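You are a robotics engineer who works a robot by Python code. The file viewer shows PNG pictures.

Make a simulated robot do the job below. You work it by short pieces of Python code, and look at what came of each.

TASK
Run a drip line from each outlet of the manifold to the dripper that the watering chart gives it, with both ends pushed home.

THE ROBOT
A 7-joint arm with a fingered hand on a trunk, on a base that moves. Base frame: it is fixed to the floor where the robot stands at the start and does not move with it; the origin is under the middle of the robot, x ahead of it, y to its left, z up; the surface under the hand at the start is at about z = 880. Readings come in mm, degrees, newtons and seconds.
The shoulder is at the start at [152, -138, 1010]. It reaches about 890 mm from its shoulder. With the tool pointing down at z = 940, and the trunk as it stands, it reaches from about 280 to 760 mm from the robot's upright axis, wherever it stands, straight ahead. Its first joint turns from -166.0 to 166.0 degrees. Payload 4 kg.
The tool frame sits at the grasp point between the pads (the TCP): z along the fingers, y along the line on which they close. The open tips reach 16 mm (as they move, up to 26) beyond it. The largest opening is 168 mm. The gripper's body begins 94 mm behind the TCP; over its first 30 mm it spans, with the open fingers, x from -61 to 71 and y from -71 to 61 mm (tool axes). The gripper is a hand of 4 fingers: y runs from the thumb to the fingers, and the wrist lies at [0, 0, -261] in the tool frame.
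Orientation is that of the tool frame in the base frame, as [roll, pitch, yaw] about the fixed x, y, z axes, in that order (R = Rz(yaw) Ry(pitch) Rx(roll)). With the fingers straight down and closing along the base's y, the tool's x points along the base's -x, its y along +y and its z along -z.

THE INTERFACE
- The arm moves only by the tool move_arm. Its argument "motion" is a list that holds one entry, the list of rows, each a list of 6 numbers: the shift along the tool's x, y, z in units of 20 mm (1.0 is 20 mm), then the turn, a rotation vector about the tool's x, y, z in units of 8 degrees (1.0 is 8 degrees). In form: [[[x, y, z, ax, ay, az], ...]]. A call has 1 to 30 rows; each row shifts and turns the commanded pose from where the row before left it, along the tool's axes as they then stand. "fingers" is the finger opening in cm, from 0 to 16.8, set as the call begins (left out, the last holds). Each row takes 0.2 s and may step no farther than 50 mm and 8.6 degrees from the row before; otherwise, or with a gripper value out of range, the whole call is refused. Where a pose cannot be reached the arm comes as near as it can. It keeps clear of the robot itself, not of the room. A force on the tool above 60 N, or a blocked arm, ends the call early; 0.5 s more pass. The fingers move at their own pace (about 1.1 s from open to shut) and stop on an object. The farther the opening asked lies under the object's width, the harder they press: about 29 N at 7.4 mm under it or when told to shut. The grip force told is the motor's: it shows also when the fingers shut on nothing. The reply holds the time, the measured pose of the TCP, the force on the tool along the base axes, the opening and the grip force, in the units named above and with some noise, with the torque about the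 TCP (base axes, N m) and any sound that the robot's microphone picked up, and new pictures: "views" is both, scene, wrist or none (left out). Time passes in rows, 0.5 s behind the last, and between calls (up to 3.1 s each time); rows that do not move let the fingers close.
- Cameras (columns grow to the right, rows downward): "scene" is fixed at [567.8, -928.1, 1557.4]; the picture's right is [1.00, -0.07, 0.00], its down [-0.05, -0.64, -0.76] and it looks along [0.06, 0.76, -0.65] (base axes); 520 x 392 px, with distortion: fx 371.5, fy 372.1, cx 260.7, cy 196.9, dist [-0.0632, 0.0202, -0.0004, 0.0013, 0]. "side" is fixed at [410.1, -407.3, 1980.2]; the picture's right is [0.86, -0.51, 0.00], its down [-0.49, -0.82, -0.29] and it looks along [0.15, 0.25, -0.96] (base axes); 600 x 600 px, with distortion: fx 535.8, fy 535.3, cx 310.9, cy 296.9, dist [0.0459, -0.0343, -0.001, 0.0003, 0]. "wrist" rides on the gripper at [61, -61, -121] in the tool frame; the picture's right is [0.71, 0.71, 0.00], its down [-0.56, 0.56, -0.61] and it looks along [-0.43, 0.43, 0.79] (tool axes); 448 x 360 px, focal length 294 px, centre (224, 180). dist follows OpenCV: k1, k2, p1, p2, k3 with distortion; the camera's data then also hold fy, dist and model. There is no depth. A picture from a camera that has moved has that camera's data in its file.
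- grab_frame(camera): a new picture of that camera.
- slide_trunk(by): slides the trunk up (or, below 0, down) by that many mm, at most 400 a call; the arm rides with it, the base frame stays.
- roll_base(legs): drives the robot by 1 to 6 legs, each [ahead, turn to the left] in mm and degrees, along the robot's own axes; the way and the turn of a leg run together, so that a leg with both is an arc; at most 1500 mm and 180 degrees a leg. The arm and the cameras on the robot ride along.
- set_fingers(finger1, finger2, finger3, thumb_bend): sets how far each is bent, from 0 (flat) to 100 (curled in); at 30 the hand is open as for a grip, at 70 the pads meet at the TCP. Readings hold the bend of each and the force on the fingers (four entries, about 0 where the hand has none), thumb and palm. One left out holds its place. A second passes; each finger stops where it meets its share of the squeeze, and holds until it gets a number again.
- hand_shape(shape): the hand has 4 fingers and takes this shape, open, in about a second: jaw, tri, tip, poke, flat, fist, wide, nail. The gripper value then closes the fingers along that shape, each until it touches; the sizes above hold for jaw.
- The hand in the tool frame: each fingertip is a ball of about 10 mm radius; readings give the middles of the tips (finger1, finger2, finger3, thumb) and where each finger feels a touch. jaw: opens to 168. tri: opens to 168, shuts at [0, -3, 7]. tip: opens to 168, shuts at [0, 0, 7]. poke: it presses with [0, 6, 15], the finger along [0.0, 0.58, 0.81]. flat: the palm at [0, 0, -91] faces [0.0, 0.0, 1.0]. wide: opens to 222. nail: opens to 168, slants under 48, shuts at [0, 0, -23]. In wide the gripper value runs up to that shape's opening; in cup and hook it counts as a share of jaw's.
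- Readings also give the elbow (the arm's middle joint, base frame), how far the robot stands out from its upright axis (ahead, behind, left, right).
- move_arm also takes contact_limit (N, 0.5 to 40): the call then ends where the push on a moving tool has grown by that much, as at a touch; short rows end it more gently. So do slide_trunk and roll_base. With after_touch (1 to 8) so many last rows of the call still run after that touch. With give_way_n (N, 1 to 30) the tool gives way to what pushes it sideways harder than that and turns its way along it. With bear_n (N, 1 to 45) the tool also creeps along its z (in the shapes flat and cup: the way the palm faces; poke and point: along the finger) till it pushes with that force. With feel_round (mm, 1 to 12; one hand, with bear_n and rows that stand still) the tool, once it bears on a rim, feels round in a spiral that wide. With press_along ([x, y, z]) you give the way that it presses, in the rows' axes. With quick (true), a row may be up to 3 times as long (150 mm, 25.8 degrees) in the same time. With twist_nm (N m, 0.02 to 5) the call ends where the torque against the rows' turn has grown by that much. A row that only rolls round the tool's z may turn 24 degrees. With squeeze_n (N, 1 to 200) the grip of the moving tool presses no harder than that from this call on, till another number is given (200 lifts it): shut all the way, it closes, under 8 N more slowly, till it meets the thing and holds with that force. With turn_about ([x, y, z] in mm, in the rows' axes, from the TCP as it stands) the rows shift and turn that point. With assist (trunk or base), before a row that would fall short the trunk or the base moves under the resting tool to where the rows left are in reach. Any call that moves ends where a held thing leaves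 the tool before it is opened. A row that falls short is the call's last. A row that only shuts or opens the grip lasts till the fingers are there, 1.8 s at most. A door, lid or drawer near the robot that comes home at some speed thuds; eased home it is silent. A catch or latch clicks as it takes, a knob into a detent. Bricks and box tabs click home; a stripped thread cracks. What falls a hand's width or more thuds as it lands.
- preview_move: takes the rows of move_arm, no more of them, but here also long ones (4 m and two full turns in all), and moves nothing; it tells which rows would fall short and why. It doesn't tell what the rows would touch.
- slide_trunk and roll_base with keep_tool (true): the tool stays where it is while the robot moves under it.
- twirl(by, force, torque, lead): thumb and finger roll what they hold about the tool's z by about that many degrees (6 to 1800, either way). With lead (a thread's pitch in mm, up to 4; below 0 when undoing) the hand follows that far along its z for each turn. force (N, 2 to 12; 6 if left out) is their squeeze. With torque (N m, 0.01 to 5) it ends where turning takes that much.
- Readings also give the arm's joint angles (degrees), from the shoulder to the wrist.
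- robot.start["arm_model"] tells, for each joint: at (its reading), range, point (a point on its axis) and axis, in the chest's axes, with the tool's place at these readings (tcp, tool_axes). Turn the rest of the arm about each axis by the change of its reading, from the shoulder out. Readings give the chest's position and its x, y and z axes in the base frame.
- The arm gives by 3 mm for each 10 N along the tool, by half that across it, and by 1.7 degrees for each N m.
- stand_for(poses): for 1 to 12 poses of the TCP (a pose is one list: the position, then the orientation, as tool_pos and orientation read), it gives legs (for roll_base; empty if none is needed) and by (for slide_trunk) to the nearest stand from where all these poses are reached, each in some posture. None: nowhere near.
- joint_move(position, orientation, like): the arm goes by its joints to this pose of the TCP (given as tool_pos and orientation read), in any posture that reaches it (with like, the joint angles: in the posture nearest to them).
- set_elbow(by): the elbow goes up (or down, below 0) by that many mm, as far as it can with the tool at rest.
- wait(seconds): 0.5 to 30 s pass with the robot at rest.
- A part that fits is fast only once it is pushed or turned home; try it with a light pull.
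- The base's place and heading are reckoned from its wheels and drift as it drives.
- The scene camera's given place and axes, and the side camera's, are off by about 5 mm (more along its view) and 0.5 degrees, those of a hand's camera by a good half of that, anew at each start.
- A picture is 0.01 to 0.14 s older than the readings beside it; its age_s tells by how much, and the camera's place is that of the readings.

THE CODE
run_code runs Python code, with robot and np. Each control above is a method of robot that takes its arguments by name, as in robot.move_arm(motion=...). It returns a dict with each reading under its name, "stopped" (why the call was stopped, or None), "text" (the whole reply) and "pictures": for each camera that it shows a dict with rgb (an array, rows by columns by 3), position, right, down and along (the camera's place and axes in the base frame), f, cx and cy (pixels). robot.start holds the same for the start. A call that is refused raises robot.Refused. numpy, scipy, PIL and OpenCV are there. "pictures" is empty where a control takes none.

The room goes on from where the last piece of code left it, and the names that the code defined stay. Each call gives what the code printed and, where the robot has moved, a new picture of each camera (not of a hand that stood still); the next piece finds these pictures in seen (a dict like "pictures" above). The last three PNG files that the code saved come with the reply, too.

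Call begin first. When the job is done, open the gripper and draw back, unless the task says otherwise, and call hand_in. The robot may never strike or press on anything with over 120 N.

Request:
begin()

```text
The code runs in /workdir/runs/start0.
time: 0.0
tool_pos: [352.8, -309.6, 1163.6]
orientation: [-180.0, 0.0, -180.0]
contact_force: [-0.3, -0.5, -1.0]
moment: [-0.01, 0.01, 0.01]
gripper_width: 167.9
grip_force: 0.1
shape: jaw
bend: [30.0, 30.0, 30.0, 30.0]
finger forces: [0.0, 0.1, 0.0, 0.0, 0.1, 0.0]
fingertips: [[92.4, -0.5, 7.0], [-0.4, 92.7, 7.1], [-92.9, 0.0, 7.1], [-0.6, -93.0, 6.0]]
joint angles: [56.2, -15.7, -11.3, 94.2, 0.0, 97.0, -130.5]
elbow: [139.8, -126.0, 1352.9]
trunk travel left (down, up): [-574.0, 16.0]
robot x, y, heading: [-3.1, 4.1, -0.1]
stands out: [458.0, 255.0, 267.0, 414.0]
chest position: [0.0, 0.6, 1089.7]
chest axes: [[1.0, 0.0, 0.0], [0.0, 1.0, 0.0], [0.0, 0.0, 1.0]]
at 0 s; pictures: scene, wrist, side
```

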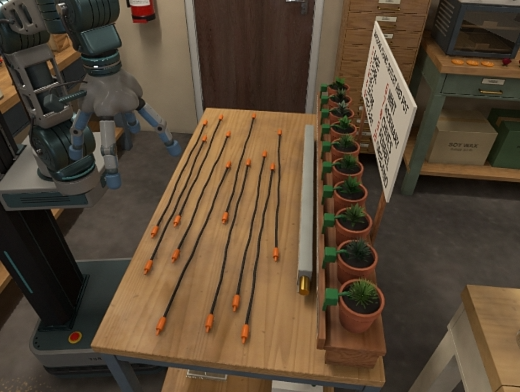

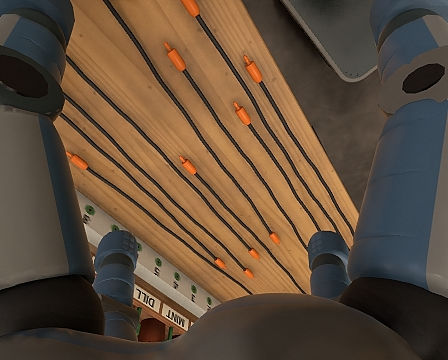

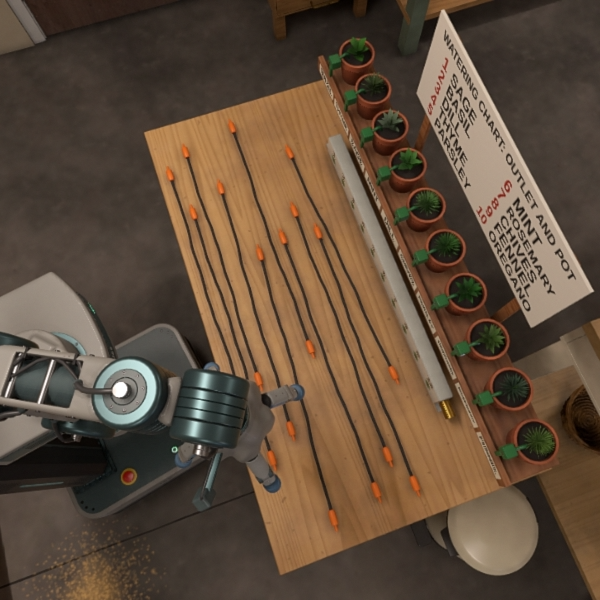

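```python
import numpy as np, cv2, json
from PIL import Image
s=robot.start
for k,v in s.items():
    if k not in('pictures','text'): print(k,v)
for k,p in s['pictures'].items():
    print(k,{a:(b if a!='rgb' else b.shape) for a,b in p.items()})
def save(img,name,scale=2,crop=None):
    if crop: img=img[crop[1]:crop[3],crop[0]:crop[2]]
    Image.fromarray(cv2.resize(np.ascontiguousarray(img),None,fx=scale,fy=scale,interpolation=cv2.INTER_CUBIC)).save(name)
save(s['pictures']['side']['rgb'],'a.png',2.2)
save(s['pictures']['scene']['rgb'],'b.png',2.6)
save(s['pictures']['wrist']['rgb'],'c.png',2.6)
```

```text
stopped None
time 0.0
tool_pos [352.8, -309.6, 1163.6]
orientation [-180.0, 0.0, -180.0]
contact_force [-0.3, -0.5, -1.0]
moment [-0.01, 0.01, 0.01]
gripper_width 167.9
grip_force 0.1
shape jaw
bend [30.0, 30.0, 30.0, 30.0]
finger forces [0.0, 0.1, 0.0, 0.0, 0.1, 0.0]
fingertips [[92.4, -0.5, 7.0], [-0.4, 92.7, 7.1], [-92.9, 0.0, 7.1], [-0.6, -93.0, 6.0]]
joint angles [56.2, -15.7, -11.3, 94.2, 0.0, 97.0, -130.5]
elbow [139.8, -126.0, 1352.9]
trunk travel left (down, up) [-574.0, 16.0]
robot x, y, heading [-3.1, 4.1, -0.1]
stands out [458.0, 255.0, 267.0, 414.0]
chest position [0.0, 0.6, 1089.7]
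chest axes [[1.0, 0.0, 0.0], [0.0, 1.0, 0.0], [0.0, 0.0, 1.0]]
arm_model {'at': [56.16, -15.67, -11.27, 94.23, 0.01, 97.04, -130.51], 'range': [[-164.0, 164.0], [-135.0, 135.0], [-84.0, 118.0], [2.0, 147.0], [-84.0, 84.0], [-115.0, 115.0], [-172.0, 172.0]], 'point': [[60.0, 0.0, -159.7], [152.4, -137.8, -79.7], [152.4, -137.8, 0.1], [140.3, -127.4, 264.3], [296.6, -260.9, 325.9], [353.1, -309.2, 335.1], [353.1, -309.2, 265.1]], 'axis': [[0.0, 0.0, -1.0], [0.0, 0.0, -1.0], [0.6494, 0.7605, 0.0], [0.6494, 0.7605, 0.0], [0.0932, -0.0797, -0.9925], [0.6496, 0.7603, 0.0], [0.0, 0.0, -1.0]], 'slides': [False, False, False, False, False, False, False], 'tcp': [353.1, -309.2, 74.3], 'tool_axes': [[-1.0, -0.0001, 0.0], [-0.0001, 1.0, 0.0], [0.0, 0.0, -1.0]]}
scene {'position': array([ 567.8, -928.1, 1557.4]), 'right': array([ 0.9973, -0.0733,  0.    ]), 'down': array([-0.0473, -0.6439, -0.7636]), 'along': array([ 0.056 ,  0.7616, -0.6456]), 'f': 371.5, 'cx': 260.7, 'cy': 196.9, 'fy': 372.1, 'dist': array([-0.0632,  0.0202, -0.0004,  0.0013,  0.    ]), 'model': 'radial', 'age_s': 0.072, 'rgb': (392, 520, 3)}
wrist {'position': array([ 292.6, -370.1, 1284.6]), 'right': array([-0.7069,  0.7073,  0.0009]), 'down': array([0.5589, 0.5578, 0.6136]), 'along': array([ 0.4334,  0.4342, -0.7897]), 'f': 294.5, 'cx': 224.0, 'cy': 180.0, 'age_s': 0.04, 'rgb': (360, 448, 3)}
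side {'position': array([ 410.1, -407.3, 1980.2]), 'right': array([ 0.8612, -0.5083,  0.    ]), 'down': array([-0.4859, -0.8231, -0.2939]), 'along': array([ 0.1494,  0.2531, -0.9558]), 'f': 535.8, 'cx': 310.9, 'cy': 296.9, 'fy': 535.3, 'dist': array([ 0.0459, -0.0343, -0.001 ,  0.0003,  0.    ]), 'model': 'radial', 'age_s': 0.061, 'rgb': (600, 600, 3)}
at 0 s; pictures: a.png, b.png, c.png
```

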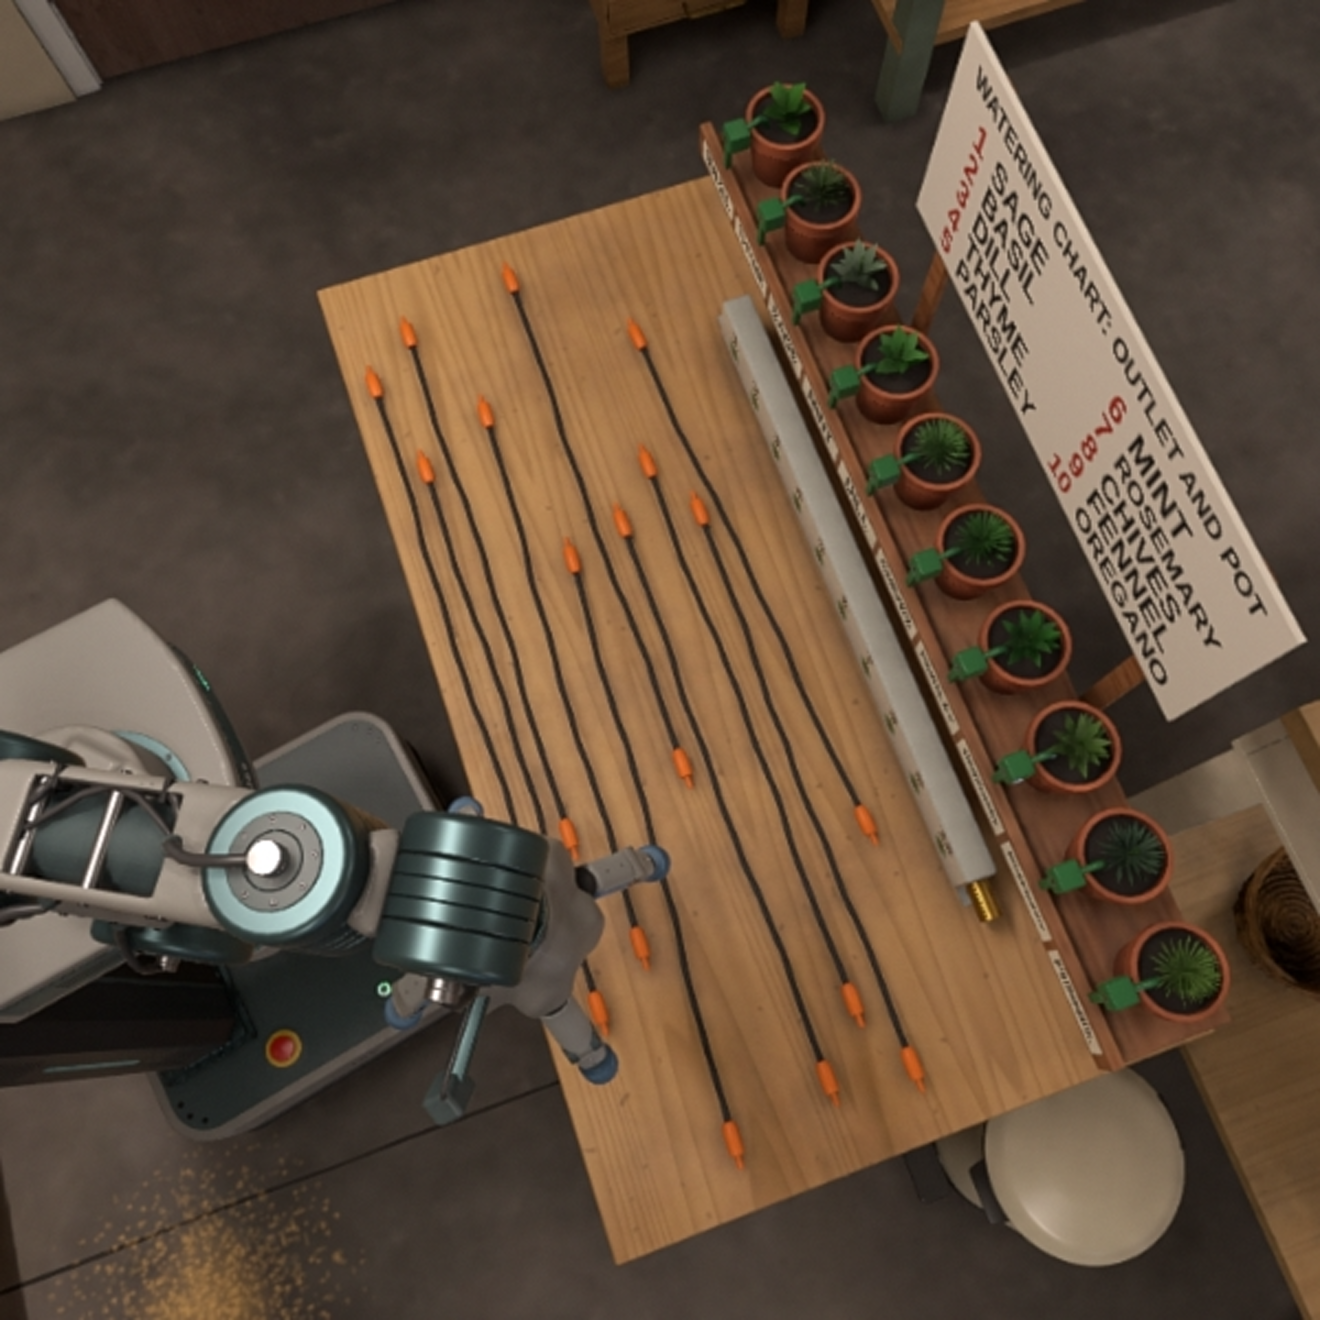

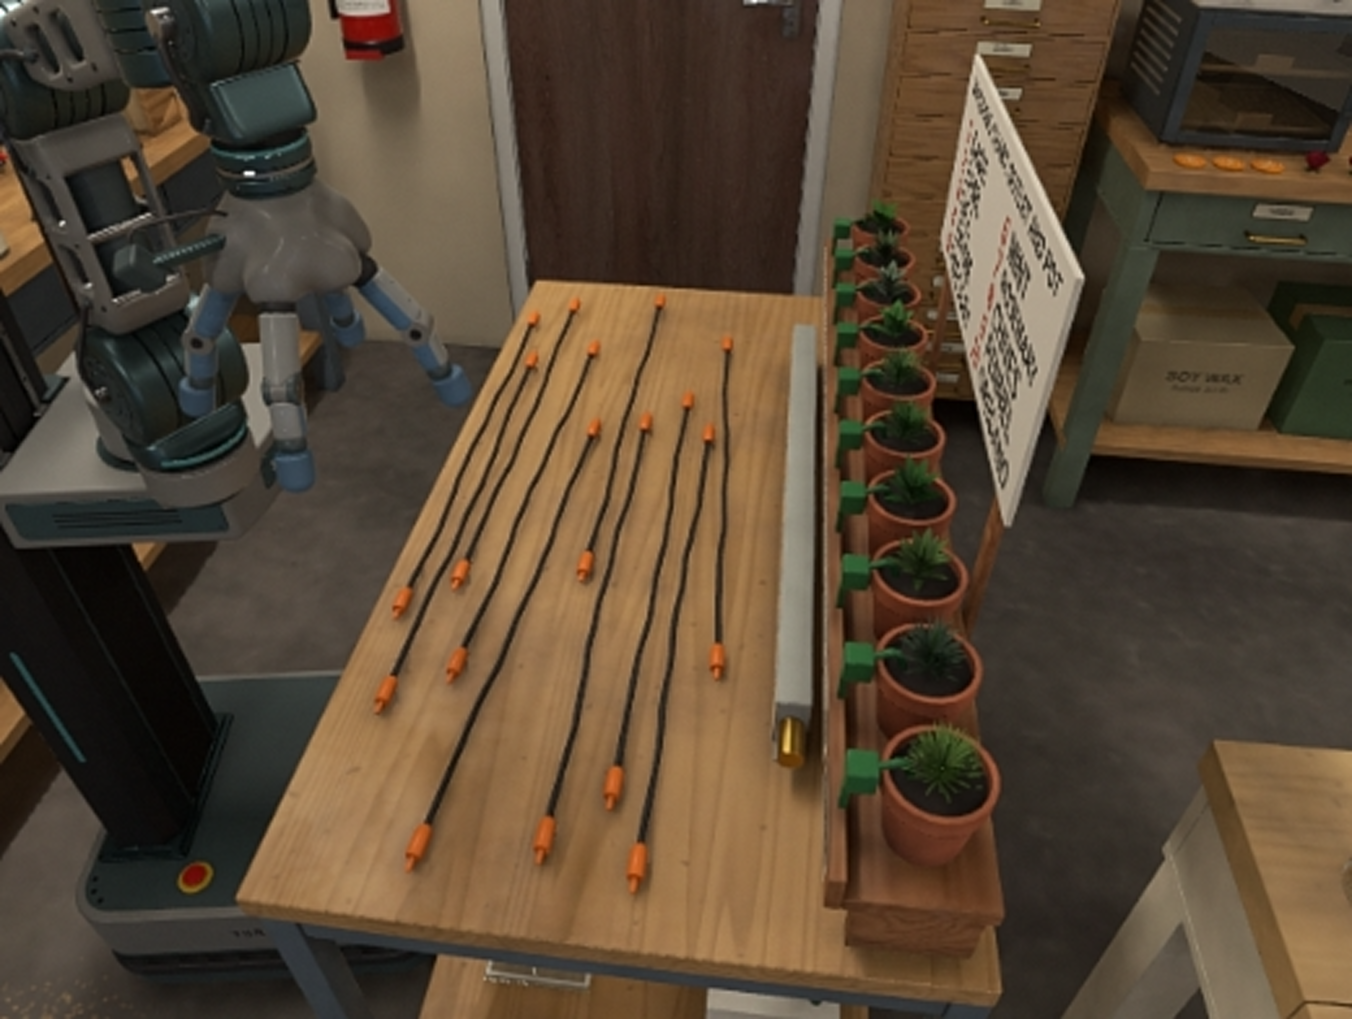

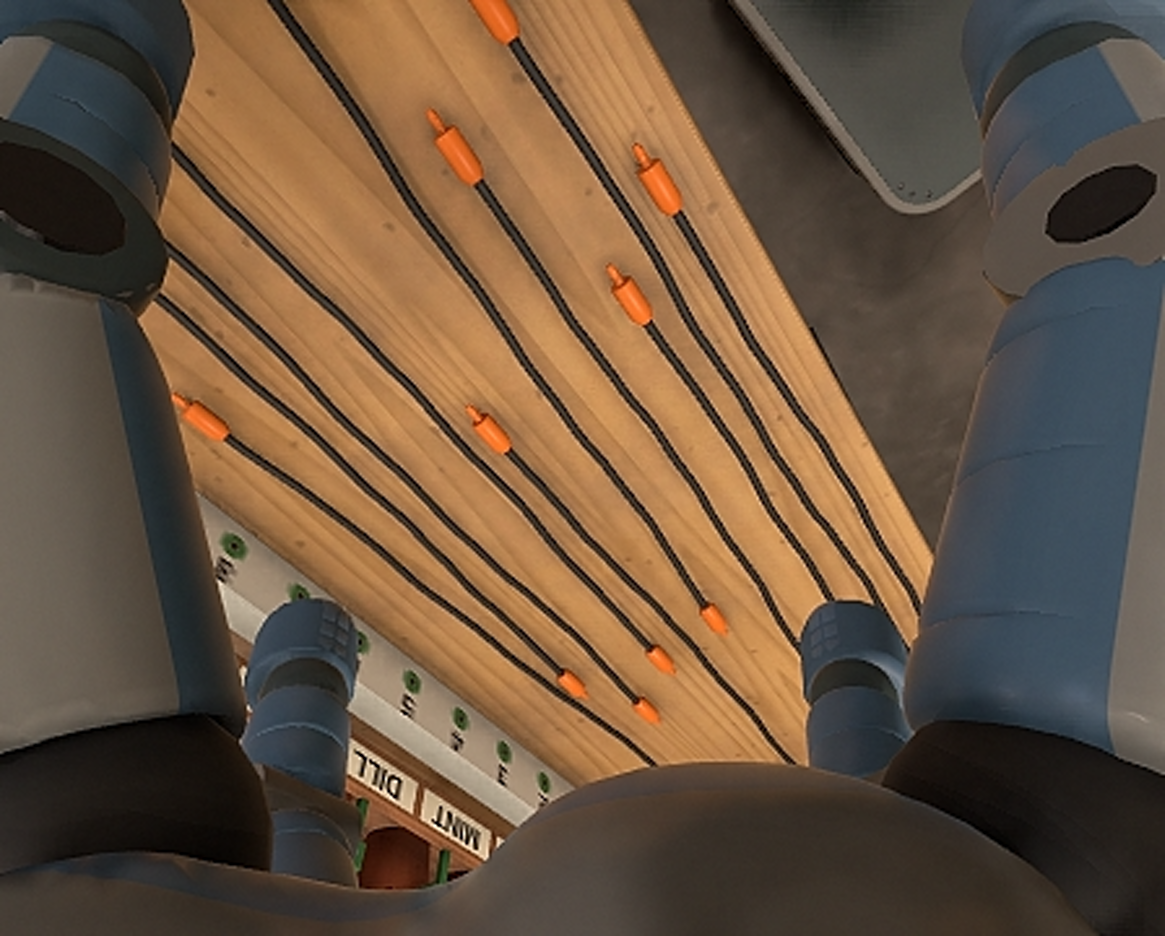

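```python
from scipy.spatial.transform import Rotation as Rot
def camK(p):
    K=np.array([[p['f'],0,p['cx']],[0,p.get('fy',p['f']),p['cy']],[0,0,1.]])
    d=np.array(p.get('dist',np.zeros(5)),float)
    R=np.array([p['right'],p['down'],p['along']],float)
    return K,d,R,np.array(p['position'],float)
def ray(p,uv):
    K,d,R,c=camK(p)
    n=cv2.undistortPoints(np.array(uv,float).reshape(-1,1,2),K,d).reshape(-1,2)
    v=np.c_[n,np.ones(len(n))]@R
    v/=np.linalg.norm(v,axis=1)[:,None]
    return c,(v[0] if np.ndim(uv)==1 else v)
def onz(p,uv,z):
    c,v=ray(p,uv)
    t=(z-c[2])/v[...,2]
    return c+v*np.asarray(t)[...,None]
def proj(p,X):
    K,d,R,c=camK(p)
    Xc=(np.array(X,float).reshape(-1,3)-c)@R.T
    uv,_=cv2.projectPoints(Xc,np.zeros(3),np.zeros(3),K,d)
    uv=uv.reshape(-1,2)
    return uv[0] if np.ndim(X)==1 else uv
def tri(obs):
    A=np.zeros((3,3));b=np.zeros(3);rs=[]
    for p,uv in obs:
        c,v=ray(p,uv);M=np.eye(3)-np.outer(v,v);A+=M;b+=M@c;rs.append((c,M))
    X=np.linalg.solve(A,b)
    return X,[round(float(np.linalg.norm(M@(X-c))),1) for c,M in rs]
np.set_printoptions(precision=1,suppress=True,linewidth=160)
P0=s['pictures']
def blobs(img,amin=8):
    hsv=cv2.cvtColor(img,cv2.COLOR_RGB2HSV)
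    m=((hsv[...,0]<14)&(hsv[...,1]>185)&(hsv[...,2]>140)).astype(np.uint8)
    n,l,st,c=cv2.connectedComponentsWithStats(m)
    return [(c[i],st[i,4]) for i in range(1,n) if st[i,4]>=amin]
for k in('side','scene'):
    print(k)
    for c,a in blobs(P0[k]['rgb']): print(c,a,onz(P0[k],c,888))
sd=P0['side'];sc=P0['scene']
def S(u,v):return (np.array([u,v])+.5)/2.2-.5
def C(u,v):return (np.array([u,v])+.5)/2.6-.5
print('corner',tri([(sd,S(318,292)),(sc,C(537,281))]),tri([(sd,S(618,1263)),(sc,C(238,901))]))
print('dripper10',tri([(sd,S(1120,993)),(sc,C(862,766))]))
print('dripper9',tri([(sd,S(1067,876)),(sc,C(858,655))]))
print('dripper1',tri([(sd,S(737,130)),(sc,C(842,224))]))
print('man',tri([(sd,S(995,872)),(sc,C(811,703))]),tri([(sd,S(747,295)),(sc,C(815,325))]))
print('chart',tri([(sd,S(1305,640)),(sc,C(1082,277))]),tri([(sd,S(975,22)),(sc,C(978,56))]),tri([(sd,S(1170,720)),(sc,C(1008,526))]))
```

```text
side
[231.3 126. ] 58 [633.4 339.2 888. ]
[185.  151.1] 61 [509.5 333.9 888. ]
[288.9 151.6] 61 [716.  211.3 888. ]
[169.4 173.8] 61 [452.2 299.1 888. ]
[220.2 187. ] 63 [536.2 211.3 888. ]
[293.6 209.6] 69 [651.5  78.1 888. ]
[192.8 212.3] 65 [454.1 186.3 888. ]
[317.1 231.3] 70 [670.    5.8 888. ]
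[282.1 236.7] 71 [596.8  34.  888. ]
[259.2 252.9] 68 [534.8  26.  888. ]
[309.7 347.1] 79 [ 523.3 -210.5  888. ]
[393.1 373.5] 87 [ 642.  -344.3  888. ]
[258.3 379.2] 77 [ 399.5 -214.7  888. ]
[290.4 429.4] 85 [ 406.3 -333.9  888. ]
[387.4 455. ] 91 [ 545.  -471.6  888. ]
[271.5 458.6] 95 [ 347.3 -362.8  888. ]
[414.5 484.2] 111 [ 560.5 -542.6  888. ]
[376.  490.9] 90 [ 490.6 -515.5  888. ]
[332.7 518.5] 109 [ 394.  -515.1  888. ]
scene
[254.1 114.9] 8 [636.2 342.8 888. ]
[228.6 133.2] 9 [538.6 214.5 888. ]
[204.7 138. ] 10 [456.3 188.9 888. ]
[264.8 153.2] 13 [655.1  79.5 888. ]
[248.5 161. ] 11 [600.5  38.9 888. ]
[228.4 163.4] 11 [536.9  30.8 888. ]
[272.5 165.2] 11 [673.7  10.8 888. ]
[224.7 216.7] 24 [ 525.5 -211.8  888. ]
[177.1 219.9] 18 [ 401.2 -215.   888. ]
[154.8 230.1] 20 [ 348.  -248.6  888. ]
[275.6 251.7] 32 [ 646.3 -342.1  888. ]
[175.6 253.7] 27 [ 408.9 -331.8  888. ]
[147.8 264.9] 41 [ 347.7 -361.8  888. ]
[235.3 301. ] 58 [ 547.6 -472.5  888. ]
[208.8 320.8] 67 [ 493.1 -515.8  888. ]
[160.5 323.3] 59 [ 396.1 -515.3  888. ]
[244.3 331.7] 78 [ 563.5 -544.8  888. ]
corner (array([450.6, 431.8, 880.2]), [0.3, 0.3]) (array([ 261.3, -548.4,  872. ]), [0.4, 0.4])
dripper10 (array([ 713.3, -562.7, 1021.2]), [2.5, 2.5])
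dripper9 (array([ 730.5, -469.2, 1023.7]), [2.4, 2.4])
dripper1 (array([ 875. ,  279.6, 1024. ]), [0.2, 0.2])
man (array([ 708.6, -440.4,  934.6]), [2.8, 2.8]) (array([823.8, 166. , 936.5]), [1.7, 1.7])
chart (array([ 850.6, -409.5, 1289.7]), [2.6, 2.6]) (array([ 945.1,   82. , 1287.9]), [1.6, 1.6]) (array([ 848.9, -408.4, 1087.6]), [3.0, 3.0])
at 0 s; pictures: none, as the robot has not moved
```

```python
def show(r,keys=('time','tool_pos','orientation','contact_force','gripper_width','grip_force','bend','fingertips','finger forces','stopped')):
    print(' | '.join(f"{k}={r.get(k)}" for k in keys))
r=robot.hand_shape(shape='tip'); print(r['text'])
Z=[0,0,0,0,0,0]
for f in (10,6,4,3,2,1.4):
    r=robot.move_arm(motion=[[Z]*3],fingers=f); show(r,('gripper_width','bend','fingertips'))
```

```text
time: 0.9
tool_pos: [352.8, -309.6, 1163.6]
orientation: [-180.0, 0.0, -180.0]
contact_force: [0.5, -0.6, 0.4]
moment: [-0.02, 0.03, 0.01]
gripper_width: 167.9
grip_force: 0.1
shape: tip
bend: [9.0, 30.0, 9.0, 30.0]
finger forces: [0.0, 0.1, 0.0, 0.1, 0.0, 0.0]
fingertips: [[120.3, -0.2, -9.4], [-0.4, 92.7, 7.1], [-120.3, 1.0, -8.8], [-0.6, -93.0, 6.0]]
joint angles: [56.2, -15.7, -11.3, 94.2, 0.0, 97.0, -130.5]
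elbow: [142.9, -127.0, 1354.8]
trunk travel left (down, up): [-574.0, 16.0]
robot x, y, heading: [-3.1, 4.1, -0.1]
stands out: [486.0, 255.0, 267.0, 414.0]
chest position: [0.0, 0.5, 1089.7]
chest axes: [[1.0, 0.0, 0.0], [0.0, 1.0, 0.0001], [0.0, -0.0001, 1.0]]
gripper_width=99.6 | bend=[5.0, 46.0, 5.0, 46.0] | fingertips=[[123.9, -0.5, -11.9], [-0.8, 59.7, 7.3], [-124.3, -0.1, -11.9], [0.3, -59.6, 6.9]]
gripper_width=58.7 | bend=[5.0, 56.0, 5.0, 56.0] | fingertips=[[123.9, -0.5, -11.9], [0.3, 39.0, 7.5], [-124.3, -0.1, -11.9], [0.3, -39.8, 6.9]]
gripper_width=39.9 | bend=[4.0, 61.0, 4.0, 61.0] | fingertips=[[123.7, 0.1, -13.0], [0.1, 28.9, 6.7], [-123.8, -0.1, -13.5], [-1.0, -29.7, 7.0]]
gripper_width=28.5 | bend=[4.0, 63.0, 4.0, 63.0] | fingertips=[[123.7, 0.1, -13.0], [-0.5, 25.0, 6.9], [-123.8, -0.1, -13.5], [0.9, -23.9, 6.4]]
gripper_width=20.0 | bend=[5.0, 66.0, 5.0, 65.0] | fingertips=[[123.7, 0.1, -13.0], [-0.4, 18.8, 5.9], [-123.8, -0.1, -13.5], [-0.2, -20.2, 7.1]]
gripper_width=13.7 | bend=[9.0, 71.0, 9.0, 67.0] | fingertips=[[118.9, 0.1, -7.6], [0.5, 8.1, 2.5], [-118.9, 0.2, -8.5], [0.5, -12.1, 4.1]]
at 10 s; pictures: scene, wrist, side
```

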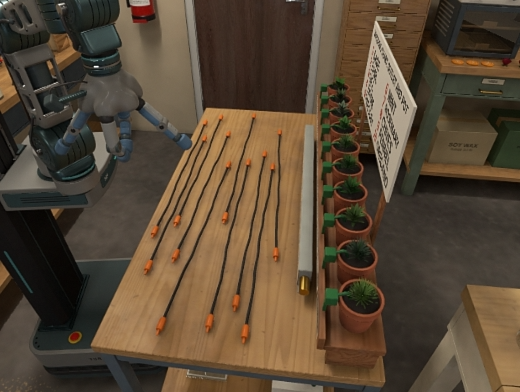

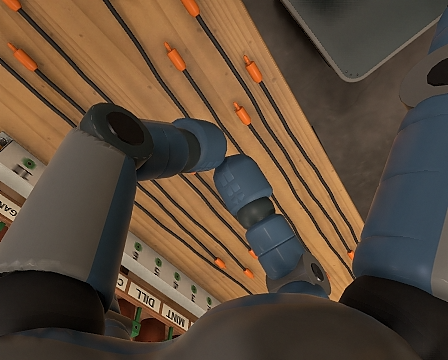

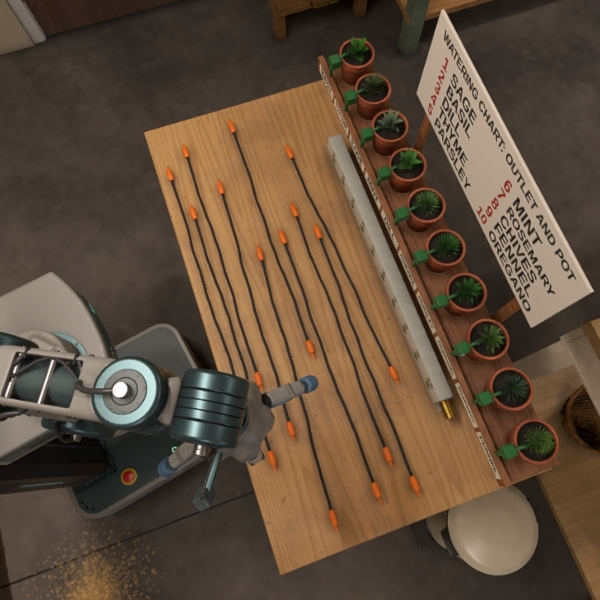

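```python
r=robot.move_arm(motion=[[Z]*3],fingers=10)
for b in (0,20,40,50,60,70,80,90,100):
    r=robot.set_fingers(finger1=5,finger2=30,finger3=b,thumb_bend=30); show(r,('bend','fingertips','finger forces'))
print(r['text'])
```

```text
bend=[0.0, 38.0, 0.0, 30.0] | fingertips=[[127.1, 0.5, -15.7], [-1.0, 75.7, 8.2], [-128.1, -0.3, -17.5], [-0.1, -93.3, 7.2]] | finger forces=[0.0, 0.0, 0.0, 0.0, 0.0, 0.0]
bend=[0.0, 30.0, 19.0, 30.0] | fingertips=[[127.1, 0.5, -15.7], [-0.2, 93.3, 6.7], [-108.0, -0.3, -0.9], [-0.1, -94.4, 6.9]] | finger forces=[0.0, 0.0, 0.1, 0.0, 0.0, 0.0]
bend=[0.0, 30.0, 33.0, 30.0] | fingertips=[[127.1, 0.5, -15.7], [-0.2, 93.3, 6.7], [-86.5, -0.5, 7.3], [-0.1, -94.4, 6.9]] | finger forces=[0.0, 0.0, 0.0, 0.0, 0.0, 0.0]
bend=[0.0, 30.0, 49.0, 30.0] | fingertips=[[127.1, 0.5, -15.7], [-0.2, 93.3, 6.7], [-53.8, -0.1, 8.4], [-0.1, -94.4, 6.9]] | finger forces=[0.0, 0.1, 0.0, 0.1, 0.0, 0.0]
bend=[0.0, 30.0, 60.0, 30.0] | fingertips=[[127.1, 0.5, -15.7], [-0.2, 93.3, 6.7], [-31.0, -0.3, 6.9], [-0.1, -94.4, 6.9]] | finger forces=[0.0, 0.1, 0.1, 0.0, 0.0, 0.1]
bend=[0.0, 30.0, 70.0, 30.0] | fingertips=[[127.1, 0.5, -15.7], [-0.2, 93.3, 6.7], [-10.2, -0.1, 7.2], [-0.1, -94.4, 6.9]] | finger forces=[0.0, 0.1, 0.0, 0.0, 0.0, 0.1]
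bend=[0.0, 30.0, 79.0, 30.0] | fingertips=[[127.1, 0.5, -15.7], [-0.2, 93.3, 6.7], [7.3, -0.4, -7.7], [-0.1, -94.4, 6.9]] | finger forces=[0.0, 0.0, 0.0, 0.1, 0.0, 0.0]
bend=[0.0, 30.0, 89.0, 30.0] | fingertips=[[127.1, 0.5, -15.7], [-0.2, 93.3, 6.7], [20.1, 0.3, -28.8], [-0.1, -94.4, 6.9]] | finger forces=[0.0, 0.0, 0.0, 0.1, 0.1, 0.0]
bend=[0.0, 30.0, 99.0, 30.0] | fingertips=[[127.1, 0.5, -15.7], [-0.2, 93.3, 6.7], [24.2, 0.6, -51.1], [-0.1, -94.4, 6.9]] | finger forces=[0.0, 0.0, 0.0, 0.0, 0.1, 0.1]
time: 21.9
tool_pos: [352.8, -309.6, 1163.6]
orientation: [-180.0, 0.0, -180.0]
contact_force: [0.4, -0.8, -0.3]
mean force: [0.07, 0.15, -0.06]
moment: [0.01, -0.02, 0.01]
gripper_width: 144.7
grip_force: 0.1
shape: fingers
bend: [0.0, 30.0, 99.0, 30.0]
finger forces: [0.0, 0.0, 0.0, 0.0, 0.1, 0.1]
fingertips: [[127.1, 0.5, -15.7], [-0.2, 93.3, 6.7], [24.2, 0.6, -51.1], [-0.1, -94.4, 6.9]]
joint angles: [56.2, -15.7, -11.3, 94.2, 0.0, 97.0, -130.5]
elbow: [139.0, -128.1, 1352.1]
trunk travel left (down, up): [-574.0, 16.0]
robot x, y, heading: [-3.1, 4.1, -0.1]
stands out: [412.0, 255.0, 267.0, 415.0]
chest position: [0.0, 0.5, 1089.7]
chest axes: [[1.0, 0.0, 0.0], [0.0, 1.0, 0.0001], [0.0, -0.0001, 1.0]]
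at 22 s; pictures: scene, wrist, side
```

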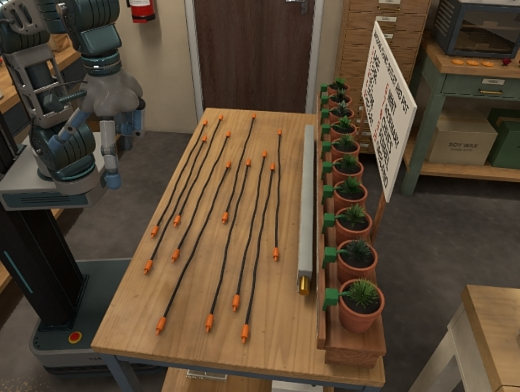

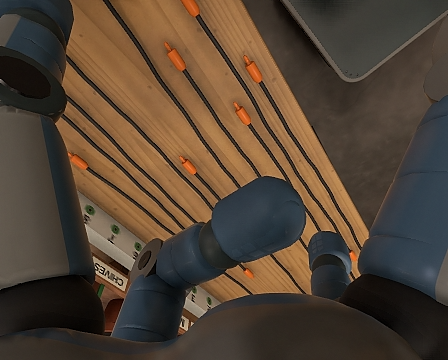

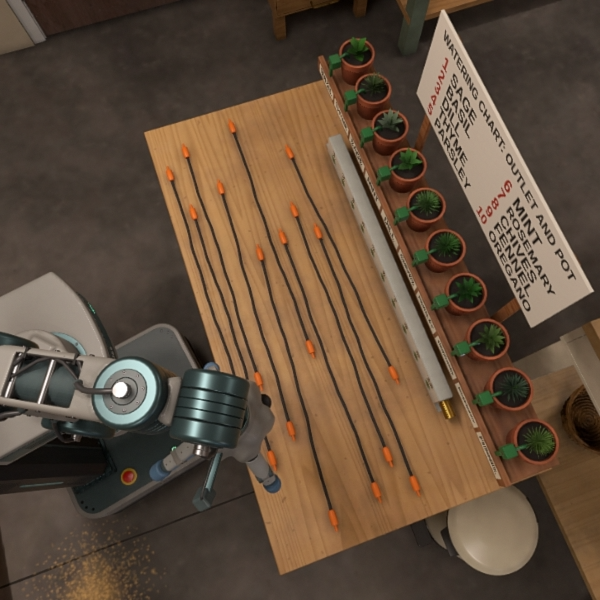

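```python
PSI=np.radians(-10.9)
def Rz(a): return Rot.from_euler('z',a).as_matrix()
RT=Rz(PSI)
def T2B(p): return np.array(p,float)@RT.T
def B2T(p): return np.array(p,float)@RT
last=r
def pose(r=None):
    r=r or last
    return np.array(r['tool_pos'],float),Rot.from_euler('xyz',r['orientation'],degrees=True).as_matrix()
def rows_between(p0,R0,p1,R1,step=30,astep=6,nmin=1):
    rv=Rot.from_matrix(R0.T@R1).as_rotvec()
    n=int(max(nmin,np.ceil(np.linalg.norm(p1-p0)/step),np.ceil(np.degrees(np.linalg.norm(rv))/astep)))
    rows=[];R=R0.copy();dR=Rot.from_rotvec(rv/n).as_matrix()
    for i in range(n):
        rows.append([float(x) for x in np.r_[R.T@(p1-p0)/n/20,np.degrees(rv/n)/8]])
        R=R@dR
    return rows
def path_rows(wps,start=None,**k):
    p,R=start or pose();rows=[]
    for p1,R1 in wps:
        p1=np.array(p1,float);rows+=rows_between(p,R,p1,R1,**k);p,R=p1,R1
    return rows
def mv(rows,**k):
    global last
    for i in range(0,len(rows),30):
        kk=dict(k)
        if i+30<len(rows): kk.pop('views',None)
        last=robot.move_arm(motion=[rows[i:i+30]],**kk)
        if last['stopped']: print('STOPPED:',last['stopped']);break
    return last
def go(p,R,step=30,astep=6,**k):
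    return mv(path_rows([(p,R)],step=step,astep=astep),**k)
def prev(wps,start=None):
    rows=path_rows(wps,start=start,step=150,astep=25)
    return robot.preview_move(motion=[rows])
CP=np.array([61,-61,-121.]);
pw=P0['wrist'];_p,_R=pose(s)
CP=_R.T@(pw['position']-_p);CR=np.array([pw['right'],pw['down'],pw['along']])@_R
print(CP,np.round(CR,4).tolist())
def look_pose(cT,tT,roll=0):
    c=T2B(cT);a=T2B(tT)-c;a/=np.linalg.norm(a)
    d=np.array([0,0,1.])-a*a[2];d/=np.linalg.norm(d)
    d=Rot.from_rotvec(a*np.radians(roll)).apply(d)
    Rc=np.array([np.cross(d,a),d,a])
    R=Rot.from_matrix(Rc.T@CR).as_matrix()
    return c-R@CP,R
for y in (-380,-200,0,200,380):
    p,R=look_pose([520,y,1130],[770,y,960])
    print(y,B2T(p),prev([(p,R)])['text'])
```

```text
[  60.2  -60.5 -121. ] [[0.7069, 0.7073, -0.0009], [-0.5589, 0.5578, -0.6136], [-0.4334, 0.4342, 0.7897]]
-380 [ 638.5 -379.9 1041.2] every row is in reach
fingertips at the last pose, as now bent (base frame): [[484.0, -388.0, 1029.0], [631.0, -441.0, 1055.0], [527.0, -471.0, 1085.0], [483.0, -547.0, 1015.0]]
-200 [ 638.5 -199.9 1041.2] every row is in reach
fingertips at the last pose, as now bent (base frame): [[518.0, -211.0, 1029.0], [665.0, -264.0, 1055.0], [561.0, -294.0, 1085.0], [517.0, -370.0, 1015.0]]
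0 [ 638.5    0.1 1041.2] every row is in reach
fingertips at the last pose, as now bent (base frame): [[555.0, -15.0, 1029.0], [703.0, -68.0, 1056.0], [599.0, -97.0, 1085.0], [555.0, -174.0, 1015.0]]
200 [ 638.5  200.1 1041.2] every row is in reach
fingertips at the last pose, as now bent (base frame): [[593.0, 181.0, 1029.0], [741.0, 128.0, 1055.0], [637.0, 99.0, 1085.0], [593.0, 22.0, 1015.0]]
380 [ 638.5  380.1 1041.2] every row is in reach
fingertips at the last pose, as now bent (base frame): [[627.0, 358.0, 1029.0], [775.0, 305.0, 1055.0], [671.0, 276.0, 1085.0], [626.0, 199.0, 1015.0]]
at 22 s; pictures: scene, wrist, side
```

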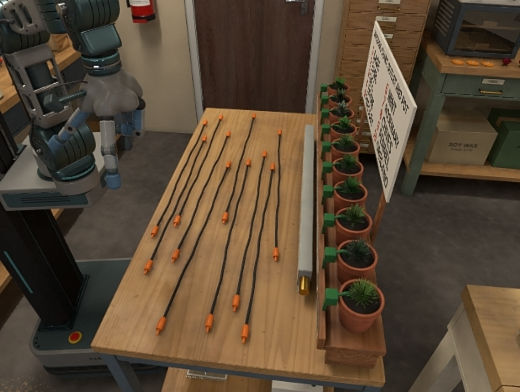

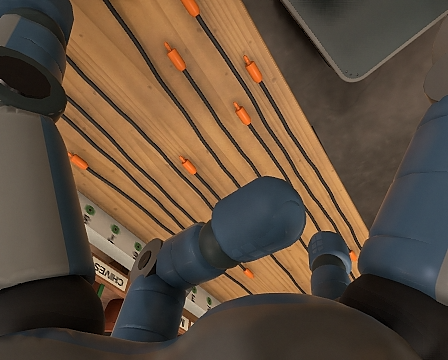

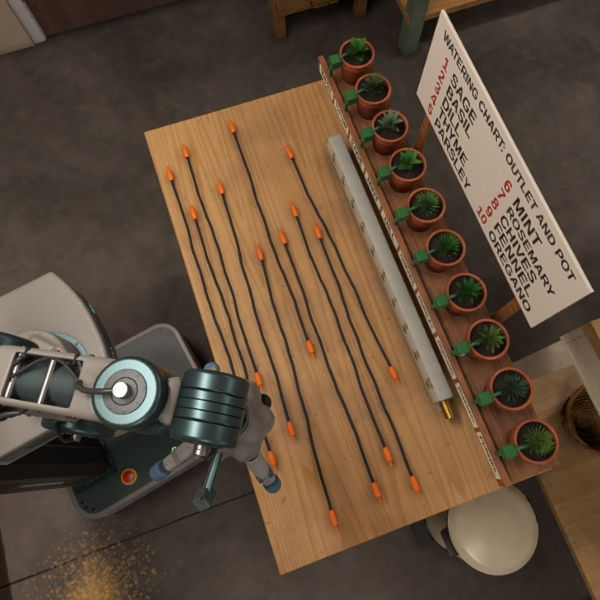

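```python
last=robot.hand_shape(shape='flat'); show(last)
SUR=[]
def still(n=2,**k): return mv([Z]*n,**k)
def snap():
    r=still(1,views='wrist');p=r['pictures']['wrist'];p['tool']=pose(r);return p
def up(p): return p['rgb'][::-1,::-1]
for y in (-300,-150,0,150,300):
    p,R=look_pose([520,y,1120],[770,y,950])
    go(p,R,step=40,astep=7);SUR.append(snap());show(last,('tool_pos','contact_force','joint angles','elbow'))
save(up(SUR[0]),'a.png',2.6);save(up(SUR[2]),'b.png',2.6);save(up(SUR[4]),'c.png',2.6)
```

```text
time=22.8 | tool_pos=[352.8, -309.6, 1163.6] | orientation=[-180.0, 0.0, -180.0] | contact_force=[0.1, -0.5, -0.2] | gripper_width=0.0 | grip_force=0.0 | bend=[56.0, 57.0, 73.0, 70.0] | fingertips=[[32.6, 0.2, 18.7], [0.7, 28.7, 18.0], [2.0, 0.1, 6.8], [0.3, -10.8, 14.2]] | finger forces=[0.1, 0.0, 0.1, 0.0, 0.0, 0.1] | stopped=None
tool_pos=[570.9, -413.9, 1031.9] | contact_force=[0.1, -0.2, -0.1] | joint angles=[81.1, -59.7, 64.8, 6.5, 72.1, 93.4, -127.1] | elbow=[322.0, -255.3, 1170.6]
tool_pos=[597.7, -266.8, 1030.4] | contact_force=[-0.1, 0.3, -0.8] | joint angles=[90.5, -88.6, 60.2, 13.0, 69.8, 87.0, -106.3] | elbow=[305.1, -174.7, 1178.1]
tool_pos=[628.1, -122.6, 1031.4] | contact_force=[0.5, -0.3, -0.3] | joint angles=[80.7, -96.5, 56.5, 20.4, 70.6, 81.4, -89.5] | elbow=[316.8, -99.9, 1190.7]
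tool_pos=[653.1, 28.3, 1028.7] | contact_force=[0.1, -0.7, -0.3] | joint angles=[57.6, -89.6, 51.5, 30.1, 68.7, 77.0, -71.9] | elbow=[341.5, -18.4, 1206.9]
tool_pos=[686.2, 173.7, 1031.6] | contact_force=[-0.1, 0.9, -0.5] | joint angles=[19.8, -60.2, 46.8, 38.8, 64.0, 74.3, -58.4] | elbow=[378.3, 81.1, 1225.9]
at 34 s; pictures: scene, wrist, side, a.png, b.png, c.png
```

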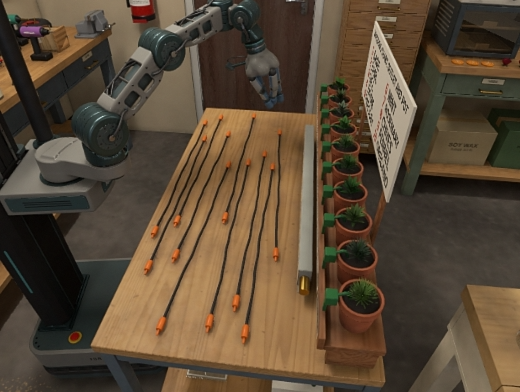

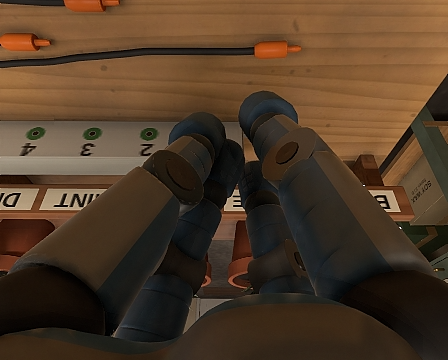

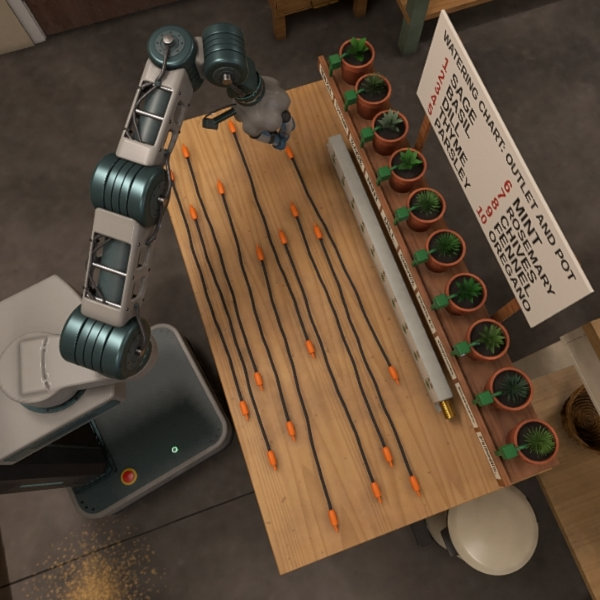

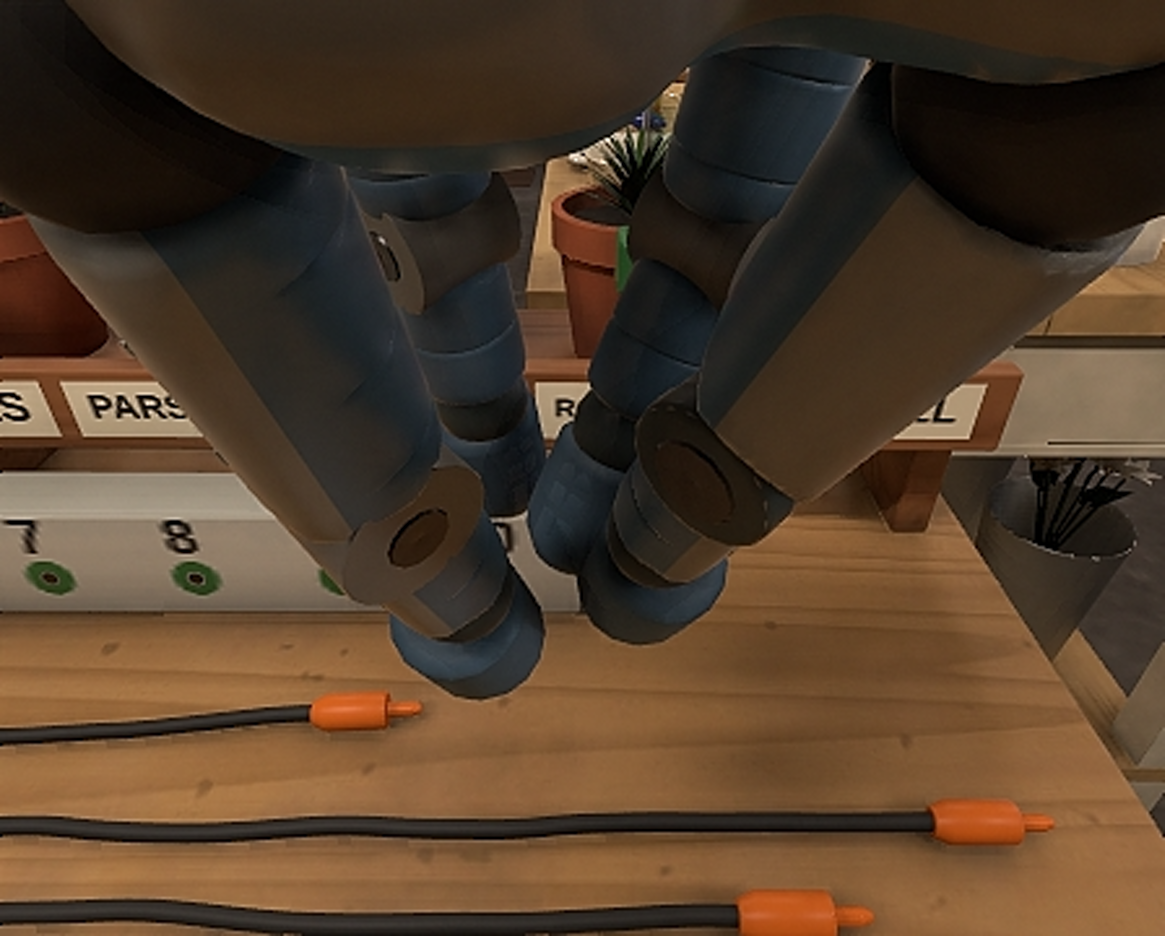

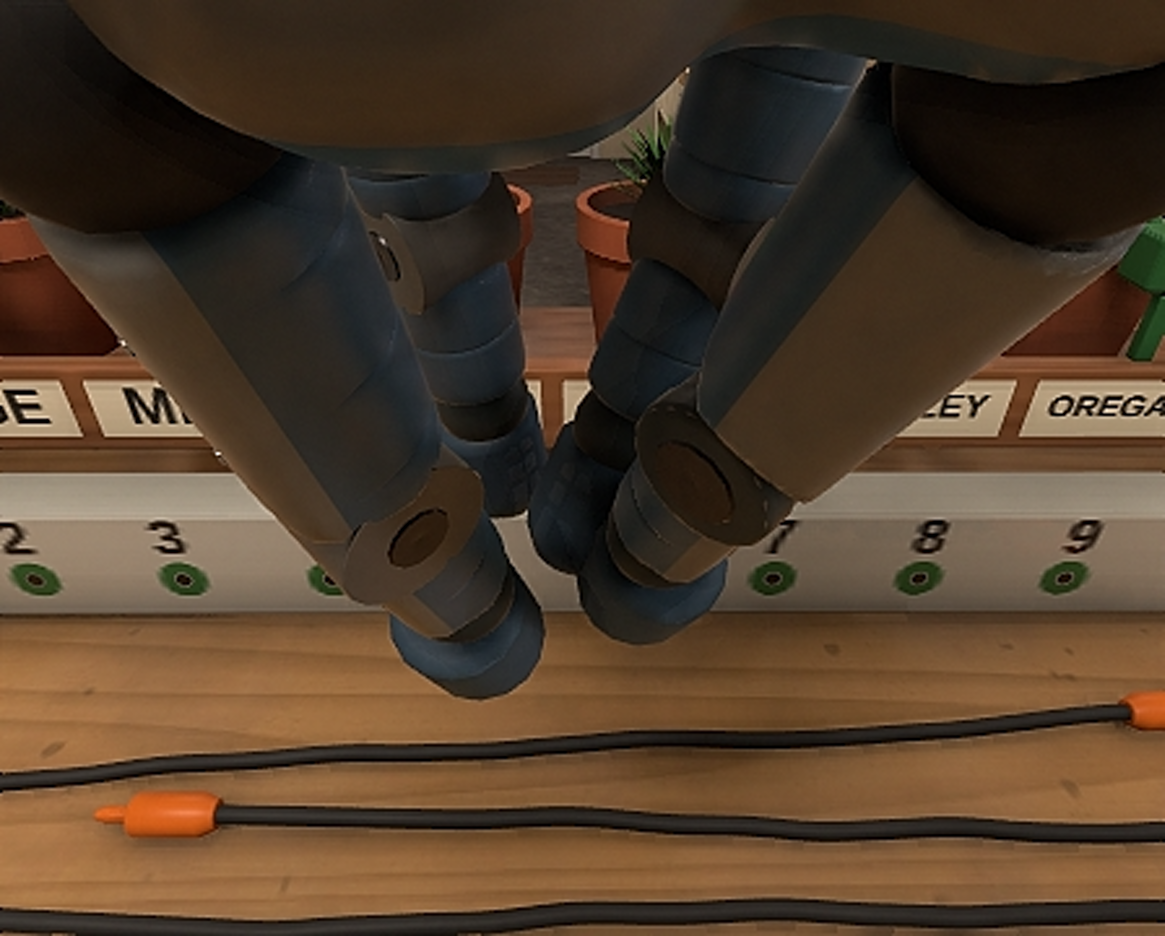

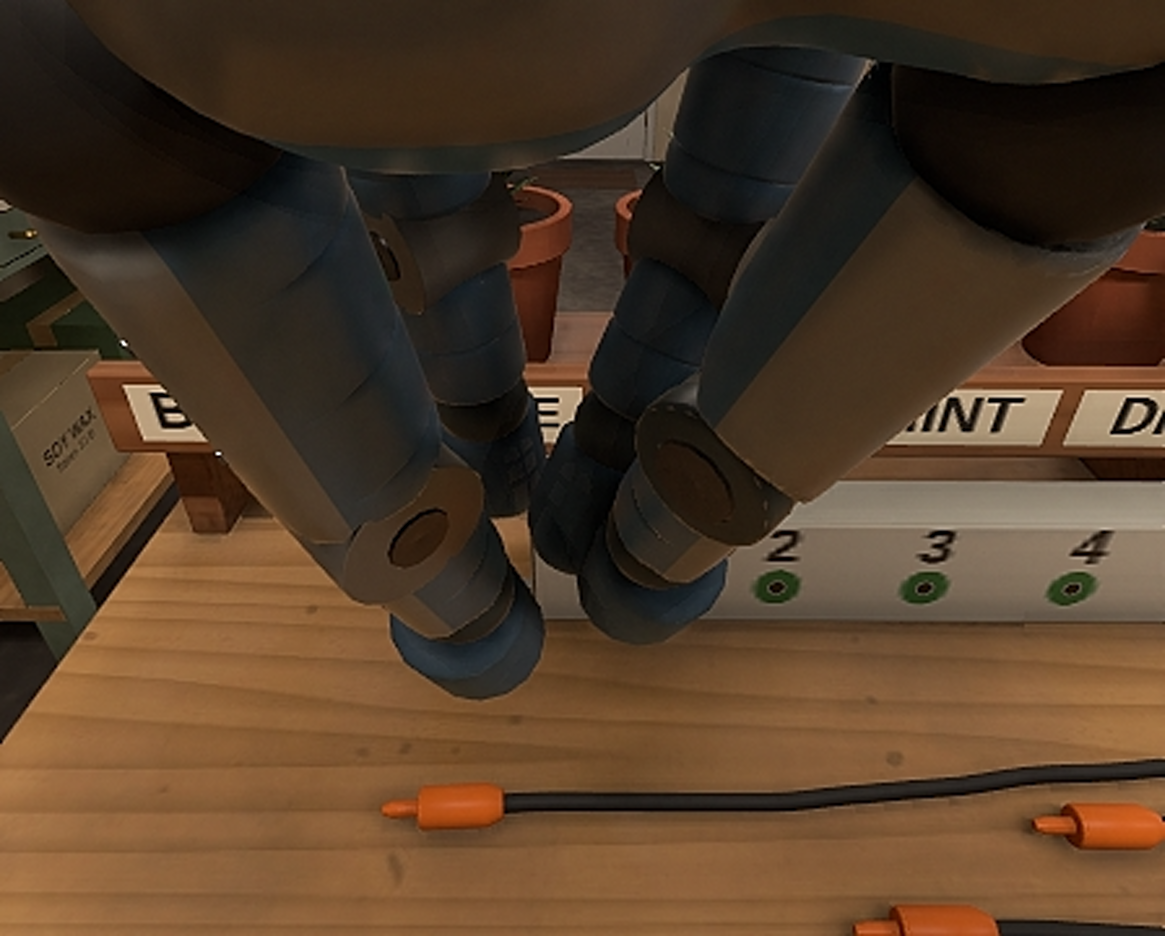

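```python
last=robot.hand_shape(shape='wide'); show(last)
SUR=[]
for y in (380,230,80,-70,-220,-370):
    p,R=look_pose([520,y,1110],[770,y,960])
    go(p,R,step=40,astep=7);still(2);go(p,R);SUR.append(snap());print(p,last['tool_pos'],last['chest position'],last['robot x, y, heading'])
save(up(SUR[0]),'a.png',2.6);save(up(SUR[2]),'b.png',2.6);save(up(SUR[5]),'c.png',2.6)
```

```text
time=35.0 | tool_pos=[686.2, 173.5, 1031.7] | orientation=[167.3, 12.8, 122.7] | contact_force=[0.6, 1.2, 0.6] | gripper_width=221.2 | grip_force=0.1 | bend=[10.0, 10.0, 10.0, 14.0] | fingertips=[[118.7, 0.1, -10.0], [0.5, 119.0, -8.9], [-118.4, 0.1, -8.7], [0.3, -113.8, -5.2]] | finger forces=[0.0, 0.0, 0.0, 0.0, 0.0, 0.0] | stopped=None
[ 703.6  251.6 1028. ] [702.5, 250.3, 1028.3] [-1.4, -0.3, 1071.5] [-3.1, 4.1, -0.1]
[ 675.2  104.3 1028. ] [675.5, 104.4, 1029.2] [0.8, -0.4, 1081.6] [-3.1, 4.1, -0.1]
[ 646.9  -43.  1028. ] [646.6, -43.6, 1027.2] [-0.2, -0.6, 1088.2] [-3.1, 4.1, -0.1]
[ 618.5 -190.3 1028. ] [618.9, -192.5, 1028.2] [-0.2, -0.7, 1088.2] [-3.1, 4.1, -0.1]
[ 590.1 -337.6 1028. ] [590.9, -338.1, 1027.6] [0.9, -0.7, 1093.1] [-3.1, 4.1, -0.1]
[ 561.8 -484.8 1028. ] [562.2, -483.7, 1030.0] [0.8, -0.7, 1093.1] [-3.1, 4.1, -0.1]
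at 52 s; pictures: scene, wrist, side, a.png, b.png, c.png
```

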